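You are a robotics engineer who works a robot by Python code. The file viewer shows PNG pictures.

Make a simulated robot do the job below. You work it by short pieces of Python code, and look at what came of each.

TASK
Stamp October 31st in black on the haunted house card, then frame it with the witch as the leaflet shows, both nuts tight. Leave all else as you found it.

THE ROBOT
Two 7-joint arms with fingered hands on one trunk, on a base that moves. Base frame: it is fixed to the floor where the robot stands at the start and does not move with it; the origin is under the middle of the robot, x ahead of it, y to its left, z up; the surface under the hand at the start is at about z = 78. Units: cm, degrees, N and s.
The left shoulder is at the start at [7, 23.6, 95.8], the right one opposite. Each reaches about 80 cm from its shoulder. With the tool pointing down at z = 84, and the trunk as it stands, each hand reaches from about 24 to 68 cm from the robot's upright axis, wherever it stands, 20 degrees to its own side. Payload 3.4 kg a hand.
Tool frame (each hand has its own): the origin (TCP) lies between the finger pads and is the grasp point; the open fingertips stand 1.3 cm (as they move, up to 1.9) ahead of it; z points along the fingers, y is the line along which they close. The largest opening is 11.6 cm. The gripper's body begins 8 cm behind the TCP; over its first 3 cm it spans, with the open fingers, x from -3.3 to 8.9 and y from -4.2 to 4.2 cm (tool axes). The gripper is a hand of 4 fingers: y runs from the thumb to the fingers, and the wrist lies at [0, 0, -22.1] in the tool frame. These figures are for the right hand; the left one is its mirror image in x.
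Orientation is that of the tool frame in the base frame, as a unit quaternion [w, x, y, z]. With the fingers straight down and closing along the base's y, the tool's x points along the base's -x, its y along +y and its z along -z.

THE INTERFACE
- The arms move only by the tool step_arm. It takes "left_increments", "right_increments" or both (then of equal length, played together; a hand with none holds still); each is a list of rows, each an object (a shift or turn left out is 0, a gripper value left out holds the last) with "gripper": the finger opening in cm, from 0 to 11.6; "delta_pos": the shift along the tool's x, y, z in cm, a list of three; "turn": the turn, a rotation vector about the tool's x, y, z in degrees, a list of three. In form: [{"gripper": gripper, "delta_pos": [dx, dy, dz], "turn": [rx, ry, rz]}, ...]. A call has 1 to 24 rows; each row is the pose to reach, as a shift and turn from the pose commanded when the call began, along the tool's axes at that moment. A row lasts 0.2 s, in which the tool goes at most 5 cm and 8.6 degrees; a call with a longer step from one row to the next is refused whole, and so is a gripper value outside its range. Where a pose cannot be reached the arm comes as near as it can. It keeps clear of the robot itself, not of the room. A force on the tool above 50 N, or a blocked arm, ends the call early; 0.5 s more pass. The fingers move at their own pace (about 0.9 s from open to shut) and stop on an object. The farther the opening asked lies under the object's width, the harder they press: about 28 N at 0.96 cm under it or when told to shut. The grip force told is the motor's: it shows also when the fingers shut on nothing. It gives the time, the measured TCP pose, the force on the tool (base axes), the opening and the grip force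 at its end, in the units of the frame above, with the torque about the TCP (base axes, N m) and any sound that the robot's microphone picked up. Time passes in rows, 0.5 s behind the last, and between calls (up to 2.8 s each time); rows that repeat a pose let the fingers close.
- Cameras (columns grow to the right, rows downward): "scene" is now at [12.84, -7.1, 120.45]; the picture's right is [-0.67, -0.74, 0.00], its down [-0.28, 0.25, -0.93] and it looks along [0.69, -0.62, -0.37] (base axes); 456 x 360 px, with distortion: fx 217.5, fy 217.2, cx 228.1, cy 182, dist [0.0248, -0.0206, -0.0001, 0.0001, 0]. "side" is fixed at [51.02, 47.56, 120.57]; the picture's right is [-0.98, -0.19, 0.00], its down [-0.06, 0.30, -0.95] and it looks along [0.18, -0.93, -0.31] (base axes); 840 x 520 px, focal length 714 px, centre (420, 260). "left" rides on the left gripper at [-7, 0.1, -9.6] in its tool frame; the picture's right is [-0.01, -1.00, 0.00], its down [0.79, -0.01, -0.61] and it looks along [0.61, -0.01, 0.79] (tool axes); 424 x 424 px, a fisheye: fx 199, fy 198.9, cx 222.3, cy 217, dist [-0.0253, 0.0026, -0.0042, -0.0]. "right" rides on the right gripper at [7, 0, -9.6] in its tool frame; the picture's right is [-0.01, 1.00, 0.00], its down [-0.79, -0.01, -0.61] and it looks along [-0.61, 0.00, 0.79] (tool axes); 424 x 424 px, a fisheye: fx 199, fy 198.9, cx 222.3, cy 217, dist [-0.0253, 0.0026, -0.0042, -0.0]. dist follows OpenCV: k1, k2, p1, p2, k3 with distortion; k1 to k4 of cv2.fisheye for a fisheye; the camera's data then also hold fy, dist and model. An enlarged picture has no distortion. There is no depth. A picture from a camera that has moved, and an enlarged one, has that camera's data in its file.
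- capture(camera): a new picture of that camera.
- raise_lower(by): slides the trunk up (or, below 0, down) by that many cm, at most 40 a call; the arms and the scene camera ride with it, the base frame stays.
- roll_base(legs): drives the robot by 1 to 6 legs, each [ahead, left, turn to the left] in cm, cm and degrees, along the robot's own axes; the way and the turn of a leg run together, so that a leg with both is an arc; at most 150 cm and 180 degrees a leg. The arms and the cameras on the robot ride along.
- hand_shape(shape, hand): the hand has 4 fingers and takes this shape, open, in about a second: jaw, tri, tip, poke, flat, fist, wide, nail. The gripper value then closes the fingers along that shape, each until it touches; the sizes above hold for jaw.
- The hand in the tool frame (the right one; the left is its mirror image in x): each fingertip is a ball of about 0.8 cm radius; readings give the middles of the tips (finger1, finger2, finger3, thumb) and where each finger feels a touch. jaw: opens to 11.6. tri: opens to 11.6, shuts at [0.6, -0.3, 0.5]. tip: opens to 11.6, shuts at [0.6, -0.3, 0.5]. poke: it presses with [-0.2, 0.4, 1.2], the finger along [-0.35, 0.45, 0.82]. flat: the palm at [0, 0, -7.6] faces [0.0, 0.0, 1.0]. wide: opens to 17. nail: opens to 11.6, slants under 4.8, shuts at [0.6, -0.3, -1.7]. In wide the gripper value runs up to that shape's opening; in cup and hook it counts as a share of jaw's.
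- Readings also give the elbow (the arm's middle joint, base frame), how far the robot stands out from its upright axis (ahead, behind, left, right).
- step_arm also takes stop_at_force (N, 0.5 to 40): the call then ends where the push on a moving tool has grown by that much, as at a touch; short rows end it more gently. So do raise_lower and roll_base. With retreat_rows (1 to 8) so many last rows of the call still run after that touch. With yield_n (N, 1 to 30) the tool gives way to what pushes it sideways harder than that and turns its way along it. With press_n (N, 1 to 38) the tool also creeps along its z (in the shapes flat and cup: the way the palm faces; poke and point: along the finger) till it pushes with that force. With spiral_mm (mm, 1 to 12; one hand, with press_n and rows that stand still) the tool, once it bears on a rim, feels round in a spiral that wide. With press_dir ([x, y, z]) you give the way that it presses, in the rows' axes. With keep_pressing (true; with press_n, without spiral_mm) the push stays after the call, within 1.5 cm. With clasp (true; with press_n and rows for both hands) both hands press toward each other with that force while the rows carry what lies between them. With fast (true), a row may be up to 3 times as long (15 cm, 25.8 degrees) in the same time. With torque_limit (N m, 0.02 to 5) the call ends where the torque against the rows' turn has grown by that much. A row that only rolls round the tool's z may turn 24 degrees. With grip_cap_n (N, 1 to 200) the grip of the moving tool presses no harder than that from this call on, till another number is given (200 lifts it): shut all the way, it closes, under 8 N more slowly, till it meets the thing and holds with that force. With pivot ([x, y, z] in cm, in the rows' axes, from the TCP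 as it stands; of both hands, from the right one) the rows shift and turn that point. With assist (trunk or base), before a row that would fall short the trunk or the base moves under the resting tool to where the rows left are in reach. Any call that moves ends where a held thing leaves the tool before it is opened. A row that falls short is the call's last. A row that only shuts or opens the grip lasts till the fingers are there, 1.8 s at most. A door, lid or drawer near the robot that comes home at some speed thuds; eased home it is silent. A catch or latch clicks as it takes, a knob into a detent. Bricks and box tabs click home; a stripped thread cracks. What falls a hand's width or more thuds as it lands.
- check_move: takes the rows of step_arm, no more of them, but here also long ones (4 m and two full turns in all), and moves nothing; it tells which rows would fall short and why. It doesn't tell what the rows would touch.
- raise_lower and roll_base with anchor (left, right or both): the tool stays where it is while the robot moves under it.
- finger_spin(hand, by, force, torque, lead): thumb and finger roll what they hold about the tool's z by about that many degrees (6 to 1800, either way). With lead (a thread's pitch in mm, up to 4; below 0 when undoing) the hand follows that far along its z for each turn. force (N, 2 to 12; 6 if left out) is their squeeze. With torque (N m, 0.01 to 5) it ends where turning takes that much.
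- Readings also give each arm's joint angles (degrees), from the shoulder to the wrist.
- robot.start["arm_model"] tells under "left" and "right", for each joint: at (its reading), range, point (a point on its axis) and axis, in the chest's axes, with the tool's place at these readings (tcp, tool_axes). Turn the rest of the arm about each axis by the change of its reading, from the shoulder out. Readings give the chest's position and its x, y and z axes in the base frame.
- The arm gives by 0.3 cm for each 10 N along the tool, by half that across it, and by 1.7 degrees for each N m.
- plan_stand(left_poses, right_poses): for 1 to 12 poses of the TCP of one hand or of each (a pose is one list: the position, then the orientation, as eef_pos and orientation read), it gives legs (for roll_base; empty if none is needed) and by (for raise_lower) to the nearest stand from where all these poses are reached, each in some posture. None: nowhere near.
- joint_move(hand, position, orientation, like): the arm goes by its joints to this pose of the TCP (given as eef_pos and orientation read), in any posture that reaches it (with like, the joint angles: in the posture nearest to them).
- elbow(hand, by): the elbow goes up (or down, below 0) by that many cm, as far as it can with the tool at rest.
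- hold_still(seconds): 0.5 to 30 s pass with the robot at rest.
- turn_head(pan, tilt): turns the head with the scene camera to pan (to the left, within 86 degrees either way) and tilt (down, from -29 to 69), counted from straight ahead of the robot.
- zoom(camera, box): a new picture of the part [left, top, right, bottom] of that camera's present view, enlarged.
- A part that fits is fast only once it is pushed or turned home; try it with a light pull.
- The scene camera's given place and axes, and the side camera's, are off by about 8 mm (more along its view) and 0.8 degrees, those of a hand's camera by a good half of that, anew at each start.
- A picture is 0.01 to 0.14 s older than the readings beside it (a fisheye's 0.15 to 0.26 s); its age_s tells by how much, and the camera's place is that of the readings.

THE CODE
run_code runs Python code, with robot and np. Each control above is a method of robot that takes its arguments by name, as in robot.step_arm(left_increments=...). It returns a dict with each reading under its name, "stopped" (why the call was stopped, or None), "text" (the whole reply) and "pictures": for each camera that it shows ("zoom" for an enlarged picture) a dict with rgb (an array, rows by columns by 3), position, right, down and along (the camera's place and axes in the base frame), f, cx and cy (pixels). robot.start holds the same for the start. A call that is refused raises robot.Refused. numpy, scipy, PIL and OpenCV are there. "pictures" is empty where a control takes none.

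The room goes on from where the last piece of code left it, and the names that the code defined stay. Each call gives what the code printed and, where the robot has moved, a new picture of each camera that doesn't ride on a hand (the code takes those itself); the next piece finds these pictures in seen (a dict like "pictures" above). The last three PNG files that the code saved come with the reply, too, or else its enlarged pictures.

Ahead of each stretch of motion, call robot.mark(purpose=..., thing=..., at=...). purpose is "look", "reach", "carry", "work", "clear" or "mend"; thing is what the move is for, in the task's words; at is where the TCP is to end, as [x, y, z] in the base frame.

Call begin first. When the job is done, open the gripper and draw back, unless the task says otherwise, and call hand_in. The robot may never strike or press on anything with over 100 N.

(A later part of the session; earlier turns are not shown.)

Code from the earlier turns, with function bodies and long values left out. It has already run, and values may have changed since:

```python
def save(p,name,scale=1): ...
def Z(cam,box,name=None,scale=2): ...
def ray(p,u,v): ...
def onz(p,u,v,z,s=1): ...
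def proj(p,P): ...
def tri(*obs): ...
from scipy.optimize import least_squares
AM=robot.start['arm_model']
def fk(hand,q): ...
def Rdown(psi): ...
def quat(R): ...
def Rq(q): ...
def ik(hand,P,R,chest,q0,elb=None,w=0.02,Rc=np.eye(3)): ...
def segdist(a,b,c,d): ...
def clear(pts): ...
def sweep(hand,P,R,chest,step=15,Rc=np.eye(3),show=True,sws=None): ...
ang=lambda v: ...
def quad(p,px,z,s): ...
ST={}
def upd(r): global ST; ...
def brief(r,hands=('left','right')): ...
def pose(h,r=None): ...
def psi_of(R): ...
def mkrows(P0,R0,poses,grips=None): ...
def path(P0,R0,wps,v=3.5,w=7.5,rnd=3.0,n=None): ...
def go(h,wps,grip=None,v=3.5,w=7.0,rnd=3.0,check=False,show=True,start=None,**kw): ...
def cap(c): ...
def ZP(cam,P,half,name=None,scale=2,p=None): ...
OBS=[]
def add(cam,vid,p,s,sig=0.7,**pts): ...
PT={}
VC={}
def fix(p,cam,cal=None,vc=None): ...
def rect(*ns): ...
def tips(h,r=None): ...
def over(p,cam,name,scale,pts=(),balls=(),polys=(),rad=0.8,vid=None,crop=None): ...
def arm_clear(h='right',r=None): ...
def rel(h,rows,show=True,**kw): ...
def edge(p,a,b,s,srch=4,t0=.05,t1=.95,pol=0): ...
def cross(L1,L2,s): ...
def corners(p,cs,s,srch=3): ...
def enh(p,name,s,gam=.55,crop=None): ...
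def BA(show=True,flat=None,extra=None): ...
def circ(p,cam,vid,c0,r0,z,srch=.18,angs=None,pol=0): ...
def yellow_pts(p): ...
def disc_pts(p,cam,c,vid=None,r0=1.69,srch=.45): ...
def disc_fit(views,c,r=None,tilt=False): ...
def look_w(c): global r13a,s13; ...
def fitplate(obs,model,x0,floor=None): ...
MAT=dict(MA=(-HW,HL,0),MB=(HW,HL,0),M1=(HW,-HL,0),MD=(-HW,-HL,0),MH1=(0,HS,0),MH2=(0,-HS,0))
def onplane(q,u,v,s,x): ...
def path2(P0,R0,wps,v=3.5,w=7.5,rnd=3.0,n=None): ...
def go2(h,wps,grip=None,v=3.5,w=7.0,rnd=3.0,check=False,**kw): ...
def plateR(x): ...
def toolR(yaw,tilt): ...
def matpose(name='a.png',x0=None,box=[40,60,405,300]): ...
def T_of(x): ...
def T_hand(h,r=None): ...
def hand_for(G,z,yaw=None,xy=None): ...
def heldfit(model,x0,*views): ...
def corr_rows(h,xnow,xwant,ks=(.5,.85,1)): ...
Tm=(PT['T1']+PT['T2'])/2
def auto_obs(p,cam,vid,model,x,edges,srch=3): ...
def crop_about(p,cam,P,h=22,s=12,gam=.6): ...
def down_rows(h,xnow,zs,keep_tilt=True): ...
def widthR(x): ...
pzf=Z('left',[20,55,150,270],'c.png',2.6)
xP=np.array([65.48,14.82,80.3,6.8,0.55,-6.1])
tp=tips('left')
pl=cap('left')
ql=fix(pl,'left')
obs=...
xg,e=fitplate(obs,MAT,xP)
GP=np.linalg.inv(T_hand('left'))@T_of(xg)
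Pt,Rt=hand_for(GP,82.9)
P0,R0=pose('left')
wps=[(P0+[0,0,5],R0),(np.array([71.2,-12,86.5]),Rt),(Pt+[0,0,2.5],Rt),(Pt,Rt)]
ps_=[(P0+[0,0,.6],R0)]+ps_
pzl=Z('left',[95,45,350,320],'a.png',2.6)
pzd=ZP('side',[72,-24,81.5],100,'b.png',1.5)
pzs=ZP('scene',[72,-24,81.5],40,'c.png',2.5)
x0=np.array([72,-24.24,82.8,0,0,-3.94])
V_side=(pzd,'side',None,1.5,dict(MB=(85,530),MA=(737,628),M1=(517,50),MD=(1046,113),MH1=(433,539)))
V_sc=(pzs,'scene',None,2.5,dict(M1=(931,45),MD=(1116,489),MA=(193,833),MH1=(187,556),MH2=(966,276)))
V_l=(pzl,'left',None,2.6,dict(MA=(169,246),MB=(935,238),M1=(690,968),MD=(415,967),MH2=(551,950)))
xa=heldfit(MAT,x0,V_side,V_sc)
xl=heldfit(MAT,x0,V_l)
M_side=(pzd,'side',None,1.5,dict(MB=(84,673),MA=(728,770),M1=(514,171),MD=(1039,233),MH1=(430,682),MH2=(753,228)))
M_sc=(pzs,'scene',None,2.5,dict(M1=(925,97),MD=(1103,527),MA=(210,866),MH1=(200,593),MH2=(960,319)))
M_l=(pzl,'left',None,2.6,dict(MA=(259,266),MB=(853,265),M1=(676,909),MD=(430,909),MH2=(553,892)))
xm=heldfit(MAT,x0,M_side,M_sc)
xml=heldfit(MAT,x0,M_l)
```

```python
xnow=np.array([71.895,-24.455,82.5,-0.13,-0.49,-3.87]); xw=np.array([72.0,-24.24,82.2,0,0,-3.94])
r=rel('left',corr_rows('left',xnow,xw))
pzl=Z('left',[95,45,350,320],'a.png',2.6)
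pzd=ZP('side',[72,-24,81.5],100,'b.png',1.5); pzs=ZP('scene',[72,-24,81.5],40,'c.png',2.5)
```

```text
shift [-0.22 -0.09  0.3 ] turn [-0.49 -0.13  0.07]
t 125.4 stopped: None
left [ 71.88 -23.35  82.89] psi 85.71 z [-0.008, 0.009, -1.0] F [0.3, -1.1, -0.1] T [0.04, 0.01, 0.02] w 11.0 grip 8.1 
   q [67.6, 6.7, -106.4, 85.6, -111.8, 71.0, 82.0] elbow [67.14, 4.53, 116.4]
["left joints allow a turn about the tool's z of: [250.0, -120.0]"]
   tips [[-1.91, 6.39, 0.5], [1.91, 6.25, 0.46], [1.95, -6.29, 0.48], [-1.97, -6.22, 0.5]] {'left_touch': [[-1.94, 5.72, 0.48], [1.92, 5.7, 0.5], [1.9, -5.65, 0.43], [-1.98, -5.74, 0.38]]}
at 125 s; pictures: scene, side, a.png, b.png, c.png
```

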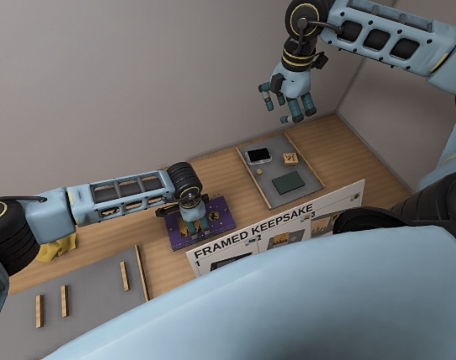

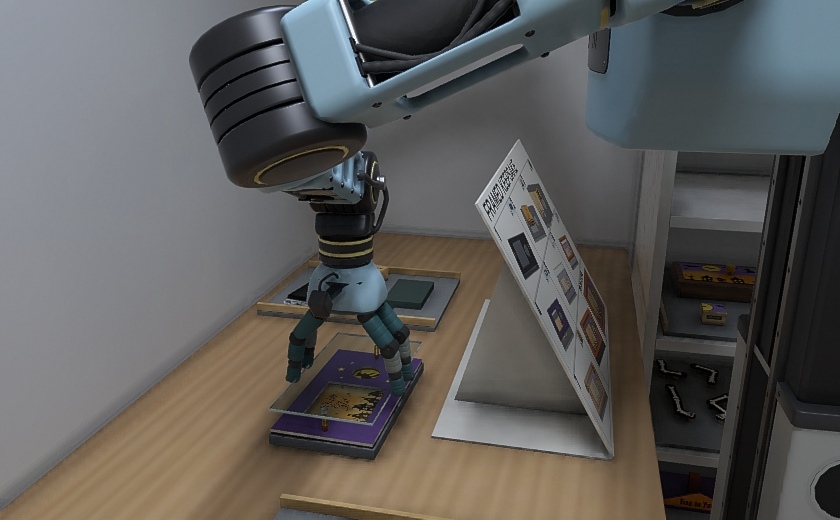

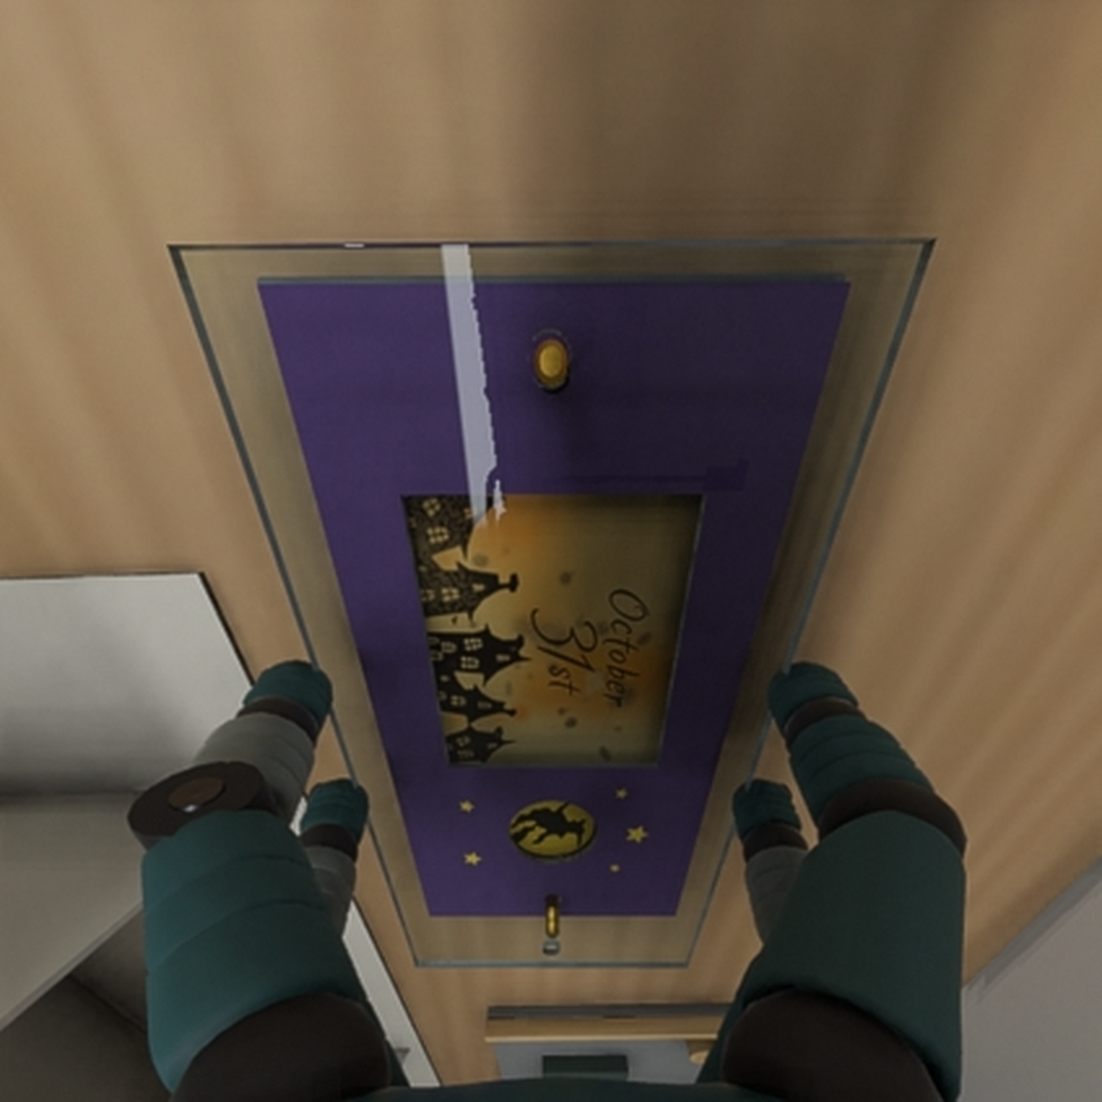

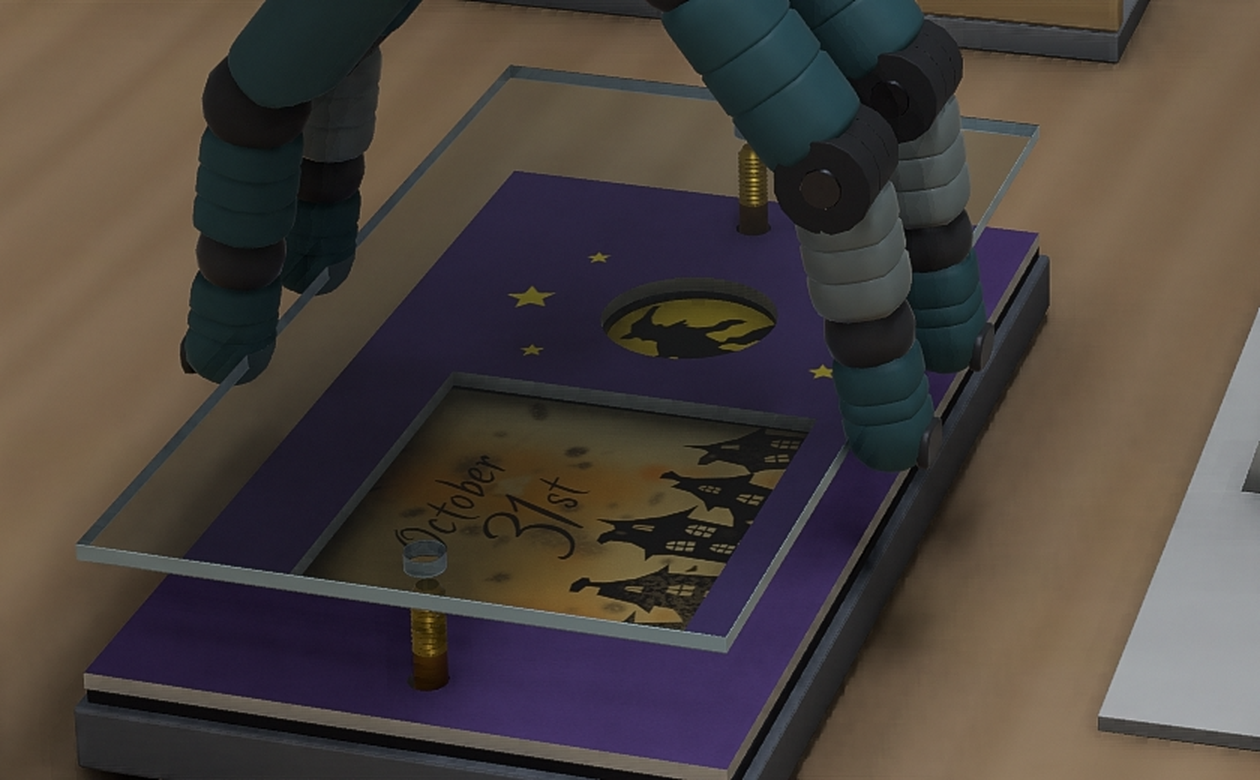

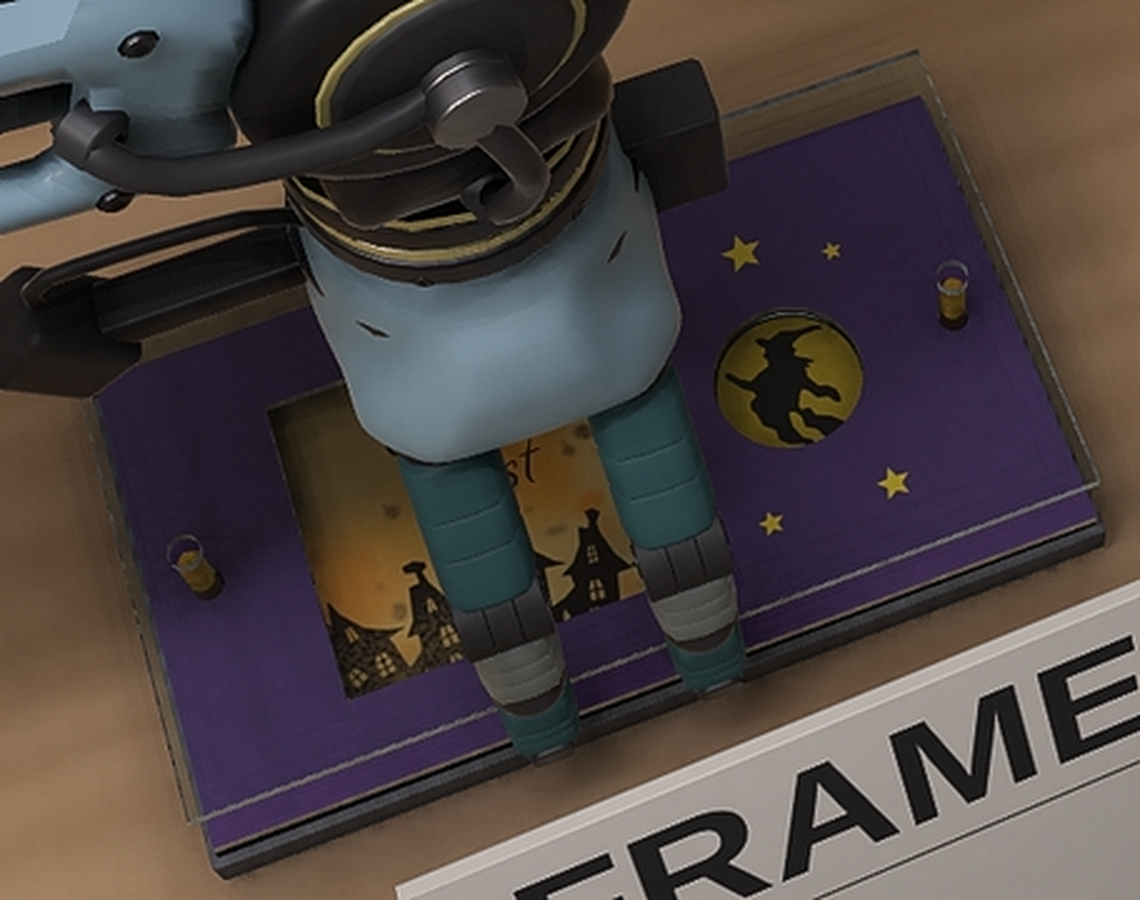

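```python
V_side=(pzd,'side',None,1.5,dict(MB=(76,545),MA=(728,638),M1=(511,65),MD=(1041,125),MH1=(425,552)))
V_sc=(pzs,'scene',None,2.5,dict(M1=(917,50),MD=(1099,483),MA=(187,822),MH1=(184,549),MH2=(953,275)))
xa=heldfit(MAT,x0,V_side,V_sc)
M_sc=(pzs,'scene',None,2.5,dict(M1=(920,96),MD=(1094,518),MA=(215,852),MH1=(207,584),MH2=(954,314)))
M_side=(pzd,)+M_side[1:]
xm=heldfit(MAT,x0,M_side,M_sc); print(xa-xm)
xnow=xa.copy(); xnow[:2]=Tm[:2]+(xa-xm)[:2]; print(xnow)
if np.abs((xa-xm)[:2]).max()<0.12:
    r=rel('left',down_rows('left',xnow,[82.05,81.85,81.65,81.4,81.1,80.8,80.6]),stop_at_force=4)
    pzd=ZP('side',[72,-24,81.5],100,'b.png',1.5)
```

```text
[ 71.98 -24.23  82.31   0.    -0.09  -4.12] rms 0.63 | hole1-stud [ 0.03 -0.01  0.59] hole2-stud [-0.04  0.02  0.59]
[ 72.   -24.22  79.86  -0.09  -0.08  -4.1 ] rms 0.61 | hole1-stud [ 0.04 -0.   -1.87] hole2-stud [-0.01  0.03 -1.84]
[-0.02 -0.01  2.45  0.09 -0.   -0.01]
[ 71.98 -24.24  82.31   0.    -0.09  -4.12]
t 127.2 stopped: None
left [ 71.86 -23.3   81.22] psi 85.54 z [-0.008, 0.012, -1.0] F [-0.5, -0.8, -1.0] T [0.02, -0.01, -0.02] w 11.0 grip 8.3 
   q [65.8, 5.8, -107.4, 82.8, -112.8, 69.3, 81.1] elbow [67.15, 4.04, 115.33]
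["left joints allow a turn about the tool's z of: [250.0, -120.0]"]
   tips [[-1.91, 6.39, 0.5], [1.91, 6.2, 0.46], [1.95, -6.29, 0.48], [-1.97, -6.22, 0.5]] {'left_touch': [[-1.92, 5.72, 0.52], [1.89, 5.66, 0.51], [1.9, -5.65, 0.46], [-1.86, -5.71, 0.37]]}
at 127 s; pictures: scene, side, b.png
```

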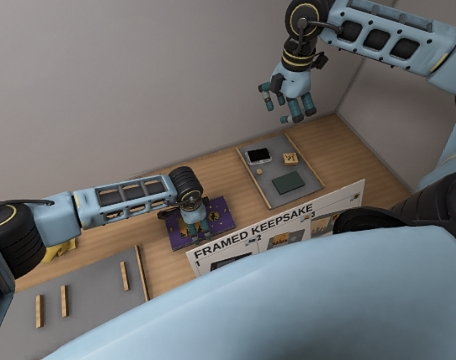

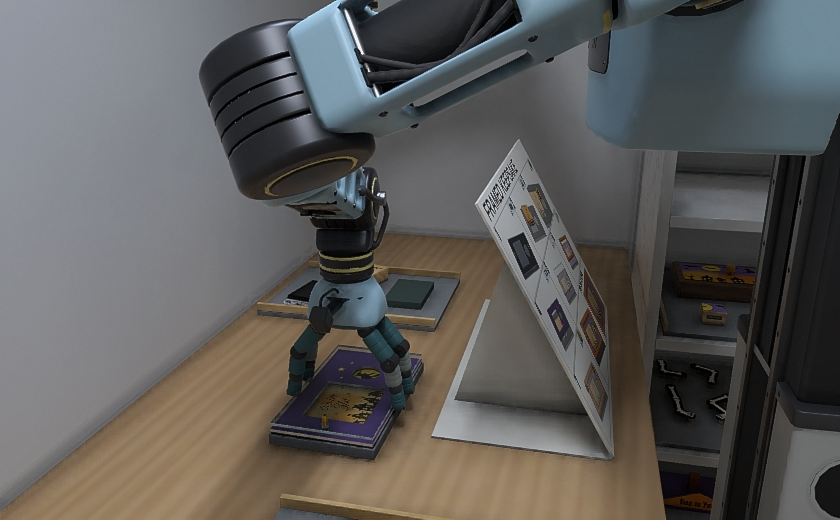

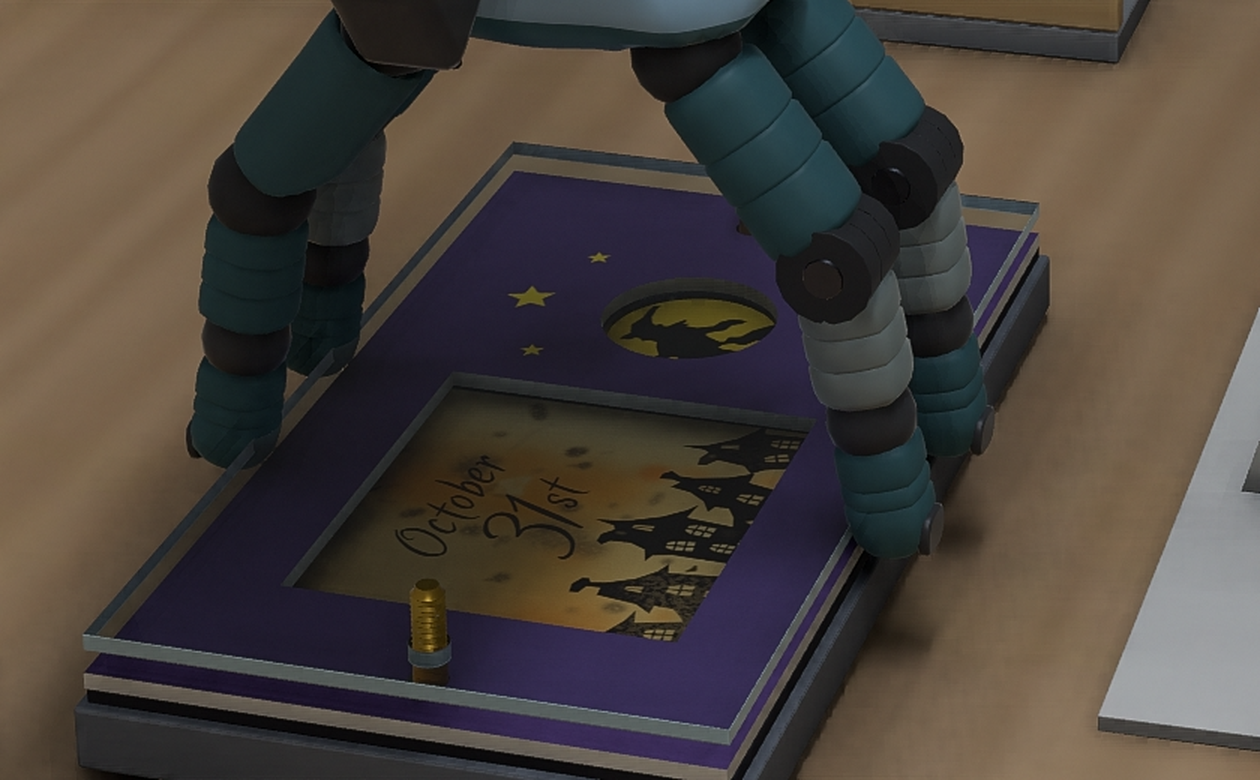

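```python
FR=dict(MAT)
qf=fix(pzf,'left',vc=VC.get('L9'))
# fit frame pose to triangulated points
mp=dict(F1='M1',F2='MD',F3='MA',F4='MB',FH1='MH2',FH2='MH1')
def ff(x): return np.concatenate([x[:3]+plateR(x)@np.array(MAT[m])-PT[n] for n,m in mp.items()])
s=least_squares(ff,[49.5,18.4,80.1,0,-8,-3]); xF=s.x; print(xF,s.fun.reshape(-1,3).round(2))
for nm,(u,v) in dict(F4=(441,360),F3=(105,424),FH2=(298,464),F1=(696,993),I4=(465,516),I3=(221,546),I1=(650,949)).items(): print(nm,onplane(qf,u,v,2.6,xF))
m=AM['left']; print('l1,l2',np.linalg.norm(np.array(m['point'][3])-m['point'][1]),np.linalg.norm(np.array(m['point'][5])-m['point'][3]),m['range'])
print({k:v for k,v in ST.items() if 'chest' in k or 'trunk' in k})
RF=widthR(xF); PF=xF[:3]+plateR(xF)@np.array([5.03,0,0.2]); print(PF)
for dz in (0,5,8):
    ch=np.array(ST['chest_position'] if 'chest_position' in ST else ST['chest']['position'] if isinstance(ST.get('chest'),dict) else [35.4,-19,127.8])+[0,0,dz]
    print('dz',dz,ch)
    for nm,P,R in (('frame',PF,RF),('N1',[49,3.7,78],Rdown(90)),('N2',[47,35.2,78],Rdown(90)),('T2',[71.4,-31.2,80.3],Rdown(90)),('place',[77,-24.6,81.5],Rdown(86))):
        print(' ',nm); sweep('left',P,R,ch,sws=[50,80])
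```

```text
[49.48 18.4  80.15 -0.09 -8.12 -2.74] [[-0.02  0.09  0.06]
 [-0.01  0.05 -0.02]
 [ 0.18 -0.15  0.1 ]
 [-0.09  0.01 -0.02]
 [-0.01  0.02 -0.04]
 [-0.05 -0.02 -0.07]]
F4 [ 5.76 10.19  0.  ]
F3 [-5.81 10.3  -0.  ]
FH2 [-0.04  8.94 -0.  ]
F1 [  5.81 -10.08   0.  ]
I4 [4.54 7.47 0.  ]
I3 [-4.63  7.54  0.  ]
I1 [ 4.33 -7.51  0.  ]
l1,l2 27.502627147238133 30.484240190629652 [[-66.0, 170.0], [-23.0, 147.0], [-147.0, 147.0], [2.0, 144.0], [-164.0, 164.0], [-115.0, 115.0], [-172.0, 172.0]]
{'trunk travel left (down, up)': [-78.2, 15.8], 'chest position': [35.46, -19.23, 127.31], 'chest axes': [[0.9999, -0.0109, -0.0026], [0.0109, 0.9999, 0.0015], [0.0026, -0.0015, 1.0]]}
[54.42 18.17 81.06]
dz 0 [ 35.4 -19.  127.8]
  frame
    50 [  76.  103. -142.  130. -152.   38.   54.] 0.0 [ 37.  32. 127.] 37.2
    80 [  82.  105. -146.  130. -150.   39.   51.] 0.06 [ 37.  32. 126.] 37.2
  N1
    50 [  66.   56. -146.  133. -163.   57.  109.] 0.28 [ 57.  26. 119.] 25.1
    80 [  55.   63. -133.  133. -163.   60.  100.] 0.22 [ 53.  28. 118.] 25.1
  N2
    50 [  90.  118. -146.  100. -105.   35.   -9.] 0.01 [ 31.  30. 125.] 37.2
    80 [  91.  119. -146.  101. -106.   37.  -10.] 0.15 [ 30.  29. 125.] 37.2
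  T2
    50 [  78.  -22. -132.   60.  -81.   52.   83.] 0.01 [ 66.  -7. 121.] 12.1
    80 [  70.  -17. -120.   60.  -96.   60.   84.] 0.0 [ 66.  -5. 118.] 11.6
  place
    50 [  86.  -14. -138.   66.  -70.   46.   70.] 0.0 [ 68.  -4. 124.] 16.9
    80 [  73.   -4. -116.   66.  -97.   61.   72.] 0.0 [ 68.   0. 119.] 16.4
dz 5 [ 35.4 -19.  132.8]
  frame
    50 [ -60.   78.   -8.  120. -156.   36.   56.] 0.0 [ 39.  31. 127.] 38.4
    80 [ -61.   51.    6.  120. -149.   48.   23.] 0.0 [ 29.  26. 122.] 38.4
  N1
    50 [  58.   50. -141.  121. -163.   52.  110.] 0.67 [ 57.  25. 121.] 24.8
    80 [  45.   58. -126.  121. -163.   55.   99.] 0.61 [ 53.  27. 120.] 24.9
  N2
    50 [  65.   91. -146.   90.  -89.    9.   -2.] 0.03 [ 42.  32. 130.] 40.5
    80 [  65.   91. -146.   90.  -89.    9.   -2.] 0.04 [ 42.  32. 130.] 40.5
  T2
    50 [  62.  -22. -126.   46.  -93.   55.   77.] 0.02 [ 63.  -8. 120.] 11.1
    80 [  62.  -22. -125.   46.  -95.   56.   77.] 0.0 [ 63.  -7. 120.] 11.0
  place
    50 [  77.  -18. -143.   54.  -68.   44.   65.] 0.0 [ 67.  -5. 125.] 16.5
    80 [  66.   -9. -119.   54.  -97.   57.   67.] 0.0 [ 66.  -2. 121.] 15.9
dz 8 [ 35.4 -19.  135.8]
  frame
    50 [ -39.   76.  -30.  113. -158.   35.   57.] 0.0 [ 39.  31. 128.] 38.4
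    80 [ -54.   51.   -1.  113. -150.   45.   23.] 0.0 [ 30.  26. 123.] 38.4
  N1
    50 [  51.   48. -137.  114. -163.   50.  108.] 0.8 [ 56.  24. 122.] 24.7
    80 [  41.   54. -123.  114. -163.   52.   98.] 0.76 [ 53.  26. 121.] 24.9
  N2
    50 [ -58.   62.    2.   83. -107.   32.  -14.] 0.0 [ 33.  29. 126.] 42.7
    80 [ -52.   42.   19.   83. -121.   49.  -26.] 0.0 [ 28.  24. 121.] 42.7
  T2
    50 [  45.  -22. -101.   33. -121.   61.   67.] 0.1 [ 59.  -8. 118.] 9.1
    80 [  45.  -22. -100.   33. -123.   62.   67.] 0.08 [ 59.  -8. 118.] 9.0
  place
    50 [  69.  -20. -146.   43.  -65.   44.   59.] 0.0 [ 65.  -6. 125.] 15.9
    80 [  61.  -13. -121.   43.  -95.   54.   62.] 0.0 [ 64.  -4. 122.] 15.4
at 127 s; pictures: none, as the robot has not moved
```

```python
print('right',ST['right_eef_pos'],ST['right_elbow'],ST['right_fingertips'],ST['right_width'],ST['right_joint angles'])
rng=np.array(m['range'])
targets=(('frame',PF,RF),('N1',[49,3.7,78],Rdown(90)),('N2',[47,35.2,78],Rdown(90)),('T2',[71.4,-31.2,80.3],Rdown(90)),('place',[77,-24.6,81.5],Rdown(86)))
import time; t0=time.time()
for d in ((-6,0,0),(-8,0,-2),(-6,-4,0),(-8,-4,0),(-10,-4,-3),(-10,0,-4),(-7,0,-5)):
    ch=np.array([35.46,-19.23,127.31])+d; out=[]
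    for nm,P,R in targets:
        res=sweep('left',P,R,ch,sws=[60,80],show=False)
        sw,q,e,pts=max(res,key=lambda a:np.min(np.minimum(a[1]-rng[:,0],rng[:,1]-a[1])[:6])-50*a[2])
        mg=np.minimum(q-rng[:,0],rng[:,1]-q)[:6]
        out.append('%s m%d(j%d) j4 %d e%.1f c%.0f'%(nm,mg.min(),mg.argmin()+1,q[3],e,clear(pts)))
    print(d,' | '.join(out))
print(time.time()-t0)
```

```text
right [78.13, -52.03, 107.85] [52.21, -68.25, 127.86] [[1.93, 2.49, -1.76], [-1.87, 2.34, -1.69], [-1.91, -2.38, -1.7], [1.87, -2.39, -1.79]] 3.23 [92.4, 73.3, -88.0, 111.8, -87.9, 93.7, 29.9]
(-6, 0, 0) frame m3(j3) j4 125 e0.0 c38 | N1 m13(j5) j4 129 e0.0 c25 | N2 m1(j3) j4 97 e0.0 c40 | T2 m2(j2) j4 41 e0.0 c8 | place m13(j2) j4 45 e0.0 c13
(-8, 0, -2) frame m17(j4) j4 126 e0.0 c38 | N1 m12(j4) j4 131 e0.0 c25 | N2 m4(j3) j4 99 e0.0 c40 | T2 m1(j2) j4 38 e0.0 c7 | place m11(j2) j4 40 e0.0 c12
(-6, -4, 0) frame m5(j3) j4 120 e0.0 c37 | N1 m14(j5) j4 128 e0.0 c25 | N2 m1(j3) j4 88 e0.0 c37 | T2 m12(j2) j4 56 e0.0 c9 | place m22(j2) j4 57 e0.0 c14
(-8, -4, 0) frame m7(j3) j4 118 e0.0 c38 | N1 m17(j4) j4 126 e0.0 c25 | N2 m1(j3) j4 87 e0.0 c39 | T2 m10(j2) j4 49 e0.0 c8 | place m19(j2) j4 48 e0.0 c13
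(-10, -4, -3) frame m23(j4) j4 120 e0.0 c38 | N1 m13(j4) j4 130 e0.0 c25 | N2 m5(j3) j4 90 e0.0 c38 | T2 m11(j2) j4 48 e0.0 c7 | place m18(j2) j4 46 e0.0 c12
(-10, 0, -4) frame m17(j4) j4 126 e0.0 c38 | N1 m11(j4) j4 132 e0.0 c25 | N2 m13(j3) j4 101 e0.0 c40 | T2 m1(j2) j4 33 e0.0 c6 | place m8(j2) j4 33 e0.0 c11
(-7, 0, -5) frame m11(j4) j4 132 e0.0 c38 | N1 m5(j4) j4 138 e0.0 c25 | N2 m17(j3) j4 105 e0.0 c38 | T2 m6(j2) j4 51 e0.0 c8 | place m16(j2) j4 53 e0.0 c13
6.674830675125122
at 127 s; pictures: none, as the robot has not moved
```

```python
for t in (0.5,0.6,0.7,0.8): print(t,(proj(qf,xF[:3]+plateR(xF)@np.array([5.76,10.19,-t]))+.5)*2.6-.5)
r=rel('left',[{'delta_pos':[0,0,.22]},{'delta_pos':[0,0,.22],'gripper':13}])
PF=xF[:3]+plateR(xF)@np.array([5.1,0,0.2])
P0,R0=pose('left')
wpsF=[(P0+[0,0,5.5],R0),(np.array([66,2,88.]),Rdown(87)),(PF-RF[:,2]*6.5,RF),(PF-RF[:,2]*4,RF)]
go2('left',wpsF+[(PF,RF)],v=4.2,w=8,check=True)
pzd=ZP('side',[72,-24,81.5],100,'b.png',1.5)
```

```text
0.5 [[462.65 371.43]]
0.6 [[466.77 373.65]]
0.7 [[470.83 375.83]]
0.8 [[474.82 377.98]]
t 128.5 stopped: None
left [ 72.09 -23.4   80.87] psi 85.71 z [-0.008, 0.009, -1.0] F [0.5, 1.2, 0.7] T [0.02, 0.03, -0.01] w 13.16 grip 0.1 
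   q [65.5, 5.6, -107.5, 82.2, -112.9, 69.0, 80.9] elbow [67.12, 4.19, 115.17]
["left joints allow a turn about the tool's z of: [250.0, -120.0]"]
   tips [[-1.85, 7.31, 0.0], [1.87, 7.34, 0.09], [1.89, -7.22, 0.11], [-1.85, -7.34, 0.12]] {}
16 every row is in reach
left fingertips at the last pose, as now bent (base frame): [[47.3, 20.5, 79.7], [47.1, 16.7, 79.8], [61.6, 16.0, 81.8], [61.8, 19.8, 81.7]]
at 129 s; pictures: scene, side, b.png
```

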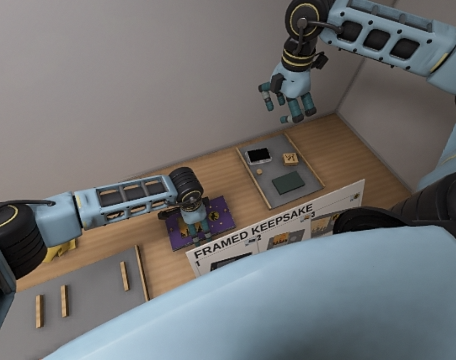

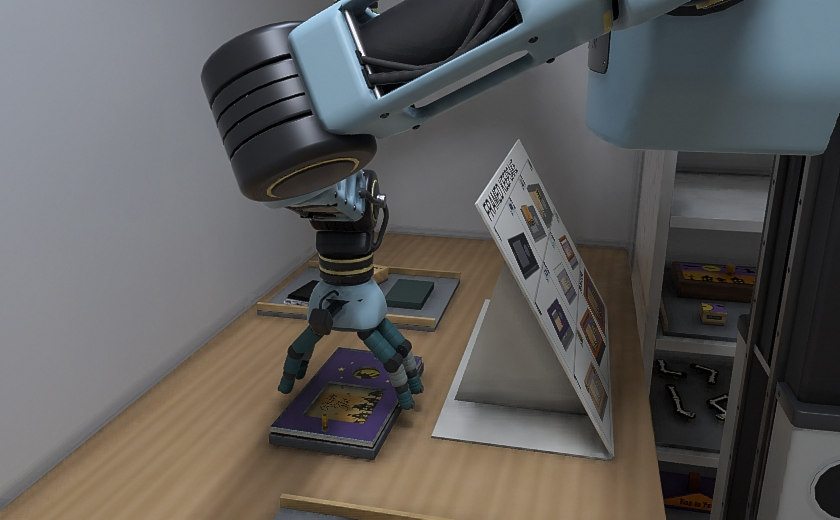

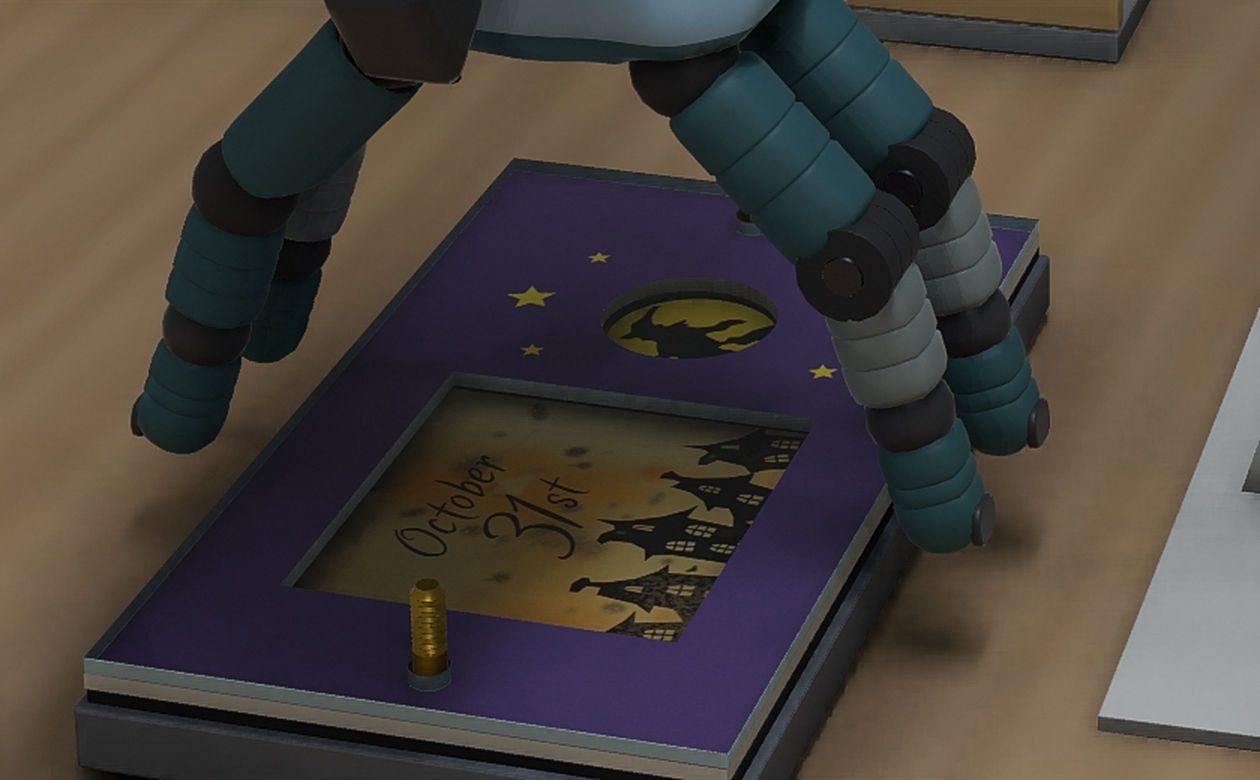

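```python
robot.mark(purpose='reach',thing='orange frame',at=[float(v) for v in PF])
wpsF=[(P0+[0,0,5.0],R0),(np.array([66,4,86.5]),Rdown(87)),(PF-RF[:,2]*4.8,RF),(PF-RF[:,2]*3.0,RF)]
ps_=path2(P0,R0,wpsF,4.2,8,3); print(len(ps_),[p[0].round(1).tolist() for p in ps_[:4]])
r=rel('left',mkrows(P0,R0,ps_,[None]*4+[3.6]*(len(ps_)-4)))
pl=cap('left')
FW=[(-4.45,7.5,0),(4.45,7.5,0),(4.45,-7.5,0),(-4.45,-7.5,0)]
over(pl,'left','a.png',2.6,polys=[[xF[:3]+plateR(xF)@np.array(MAT[n]) for n in ('MA','MB','M1','MD')],[xF[:3]+plateR(xF)@np.array(w) for w in FW]])
pzl=Z('left',[60,40,300,330],'b.png',2.6)
```

```text
15 [[72.1, -23.4, 83.0], [71.7, -21.6, 85.8], [70.9, -17.9, 86.0], [70.0, -14.2, 86.1]]
t 132.1 stopped: None
left [54.09 18.42 83.79] psi 87.11 z [0.139, -0.016, -0.99] F [0.8, 0.3, -0.3] T [0.02, -0.01, -0.03] w 3.59 grip 0.0 
   q [63.9, 109.5, -127.3, 135.0, -146.5, 37.6, 47.9] elbow [35.8, 31.0, 129.48]
["left joints allow a turn about the tool's z of: [250.0, -140.0]"]
   tips [[-1.92, 2.59, 0.47], [1.87, 2.49, 0.45], [1.91, -2.63, 0.47], [-1.93, -2.61, 0.48]] {}
at 132 s; pictures: scene, side, a.png, b.png
```

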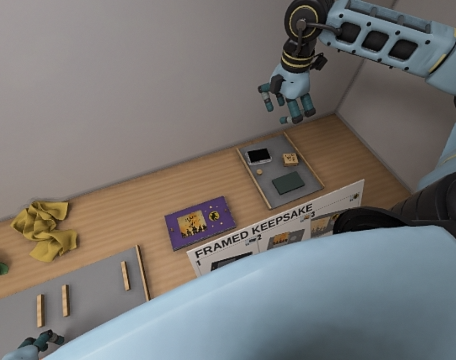

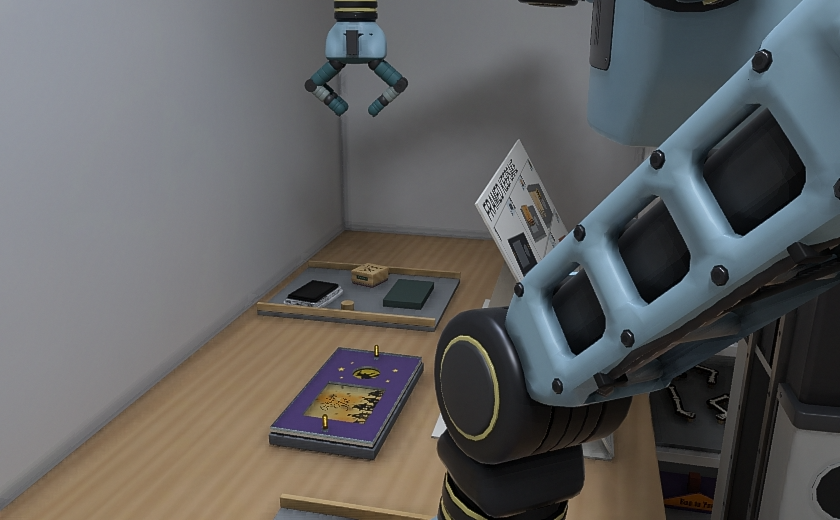

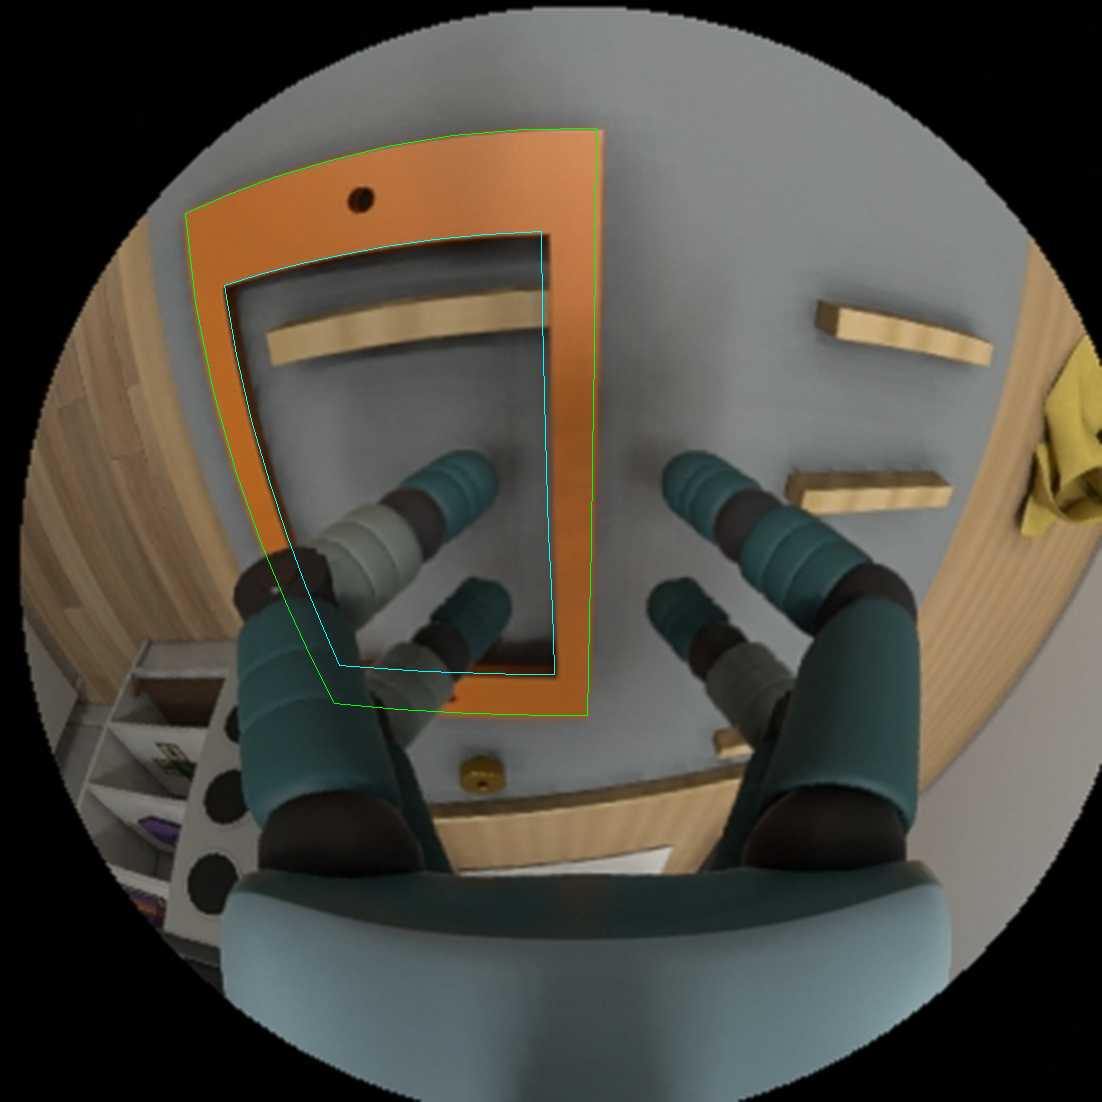

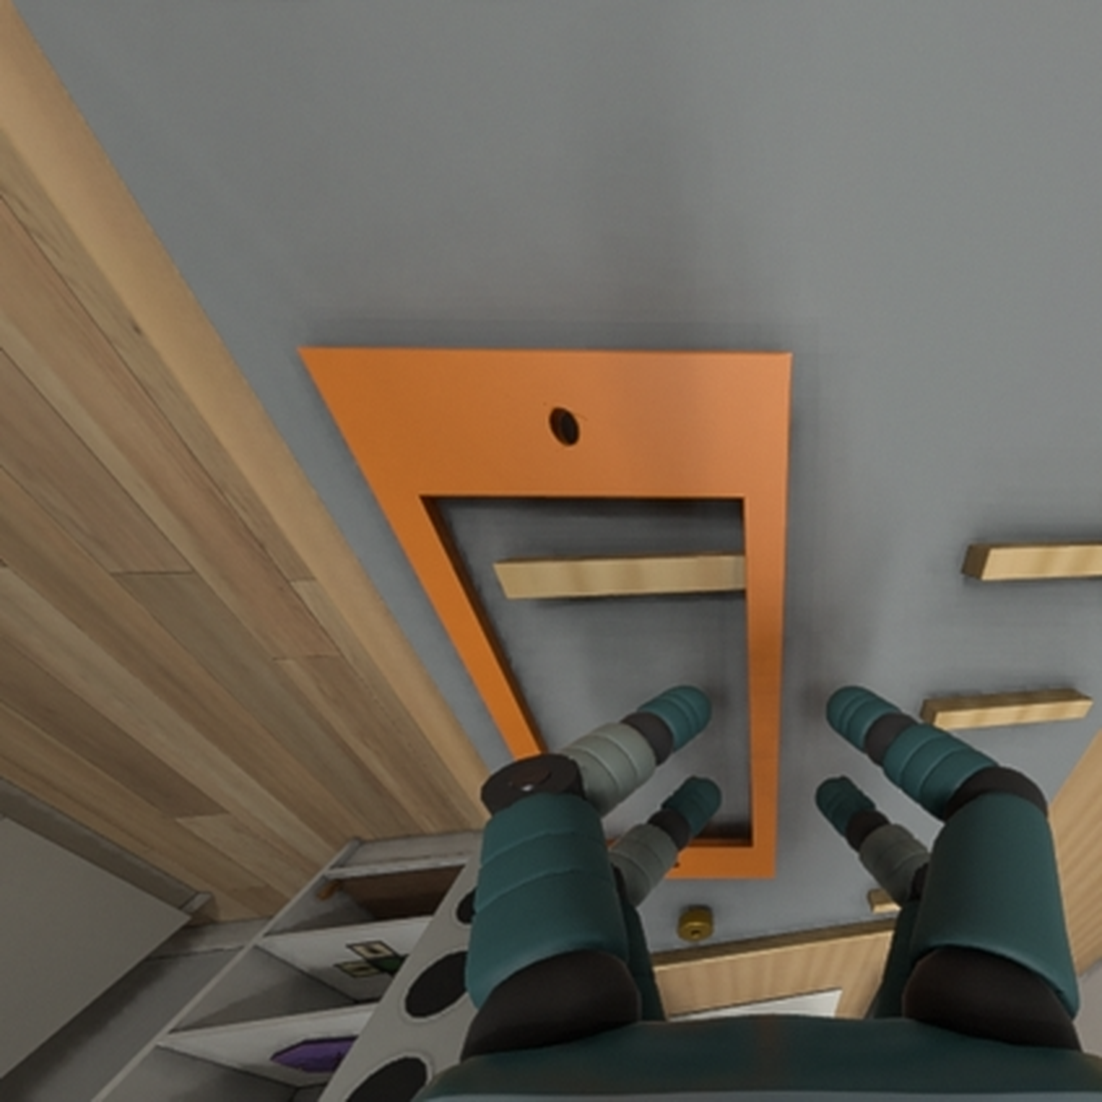

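```python
FR=dict(MAT); FR.update(IA=(-4.5,7.5,0),IB=(4.5,7.5,0),I1=(4.5,-7.5,0),ID=(-4.5,-7.5,0))
ql=fix(pzl,'left')
obs=[(ql,n,u,v,2.6) for n,(u,v) in dict(MA=(299,347),MB=(791,353),M1=(774,878),MH1=(564,426),IA=(420,495),IB=(743,498),I1=(752,846)).items()]
xF2,e=fitplate(obs,FR,xF); print(xF,xF2,e)
for q_,n,u,v,s in obs: print(n,onplane(ql,u,v,s,xF2))
add('left','L10',pzl,2.6,F3=(299,347),F4=(791,353),F1=(774,878),FH2=(564,426),N1=(695,933))
pzn=Z('left',[165,278,205,318],'a.png',2)
RF=widthR(xF2); PF=xF2[:3]+plateR(xF2)@np.array([5.1,0,0.13]); print(PF)
```

```text
[49.48 18.4  80.15 -0.09 -8.12 -2.74] [49.54 18.36 80.28  0.48 -8.56 -3.16] 0.2
MA [-5.7 10.2  0. ]
MB [ 5.7  10.19 -0.  ]
M1 [  5.72 -10.28   0.  ]
MH1 [ 0.    8.91 -0.  ]
IA [-4.51  7.48 -0.  ]
IB [ 4.5   7.49 -0.  ]
I1 [ 4.49 -7.42  0.  ]
[54.56 18.08 81.17]
at 132 s; pictures: a.png
```

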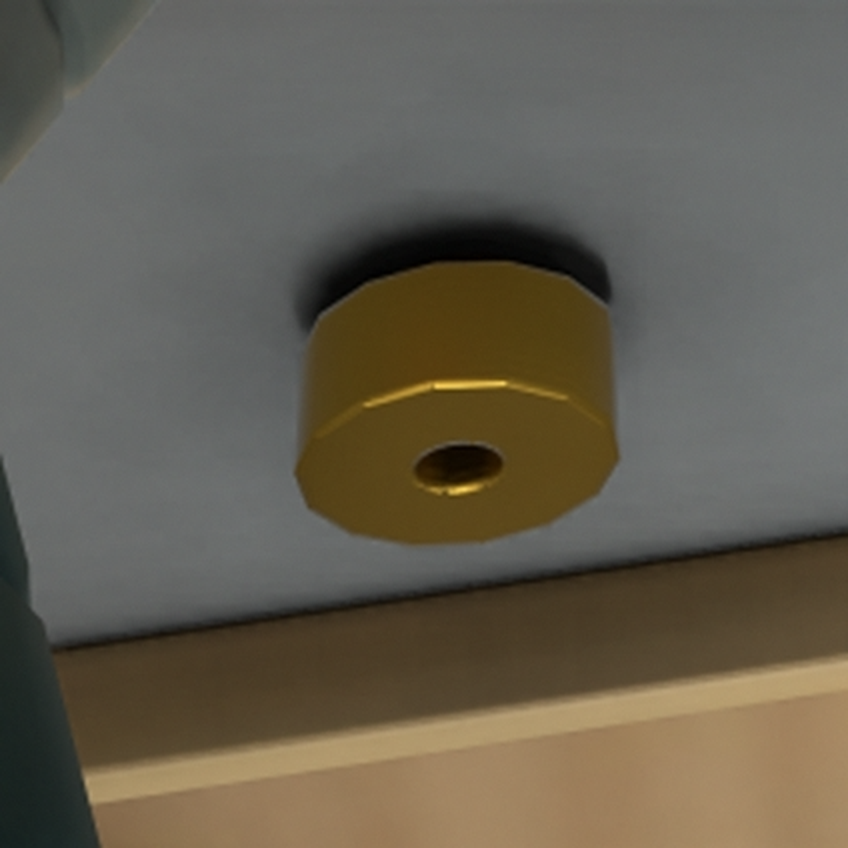

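```python
OBS[:]=[o for o in OBS if not (o[1]=='L10' and o[3]=='N1')]
add('left','L10',pzn,2,N1=(458,468))
P0,R0=pose('left')
ps_=path2(P0,R0,[(PF,RF)],1.3,7,1)
rows=mkrows(P0,R0,ps_,[2.8]*len(ps_))
r=rel('left',rows)
tp=tips('left'); print(((tp-xF2[:3])@plateR(xF2)).round(2))
pzl=Z('left',[60,40,300,330],'b.png',2.6)
over(pzl,'left','a.png',2.6,polys=[[xF2[:3]+plateR(xF2)@np.array(FR[n]) for n in ns] for ns in (('MA','MB','M1','MD'),('IA','IB','I1','ID'))],balls=list(tp))
```

```text
t 134.3 stopped: None
left [54.52 18.1  81.18] psi 87.03 z [0.154, 0.003, -0.988] F [0.4, 0.0, -0.3] T [0.02, 0.0, 0.0] w 2.76 grip 0.1 
   q [64.5, 101.4, -132.4, 130.6, -156.9, 36.5, 60.8] elbow [38.78, 31.67, 127.66]
["left joints allow a turn about the tool's z of: [240.0, -120.0]"]
   tips [[-1.83, 2.19, 0.54], [1.91, 2.21, 0.4], [1.88, -2.18, 0.46], [-1.93, -2.18, 0.46]] {}
[[ 2.87  1.84 -0.4 ]
 [ 2.86 -1.9  -0.27]
 [ 7.25 -1.85 -0.31]
 [ 7.24  1.96 -0.3 ]]
at 134 s; pictures: scene, side, b.png, a.png
```

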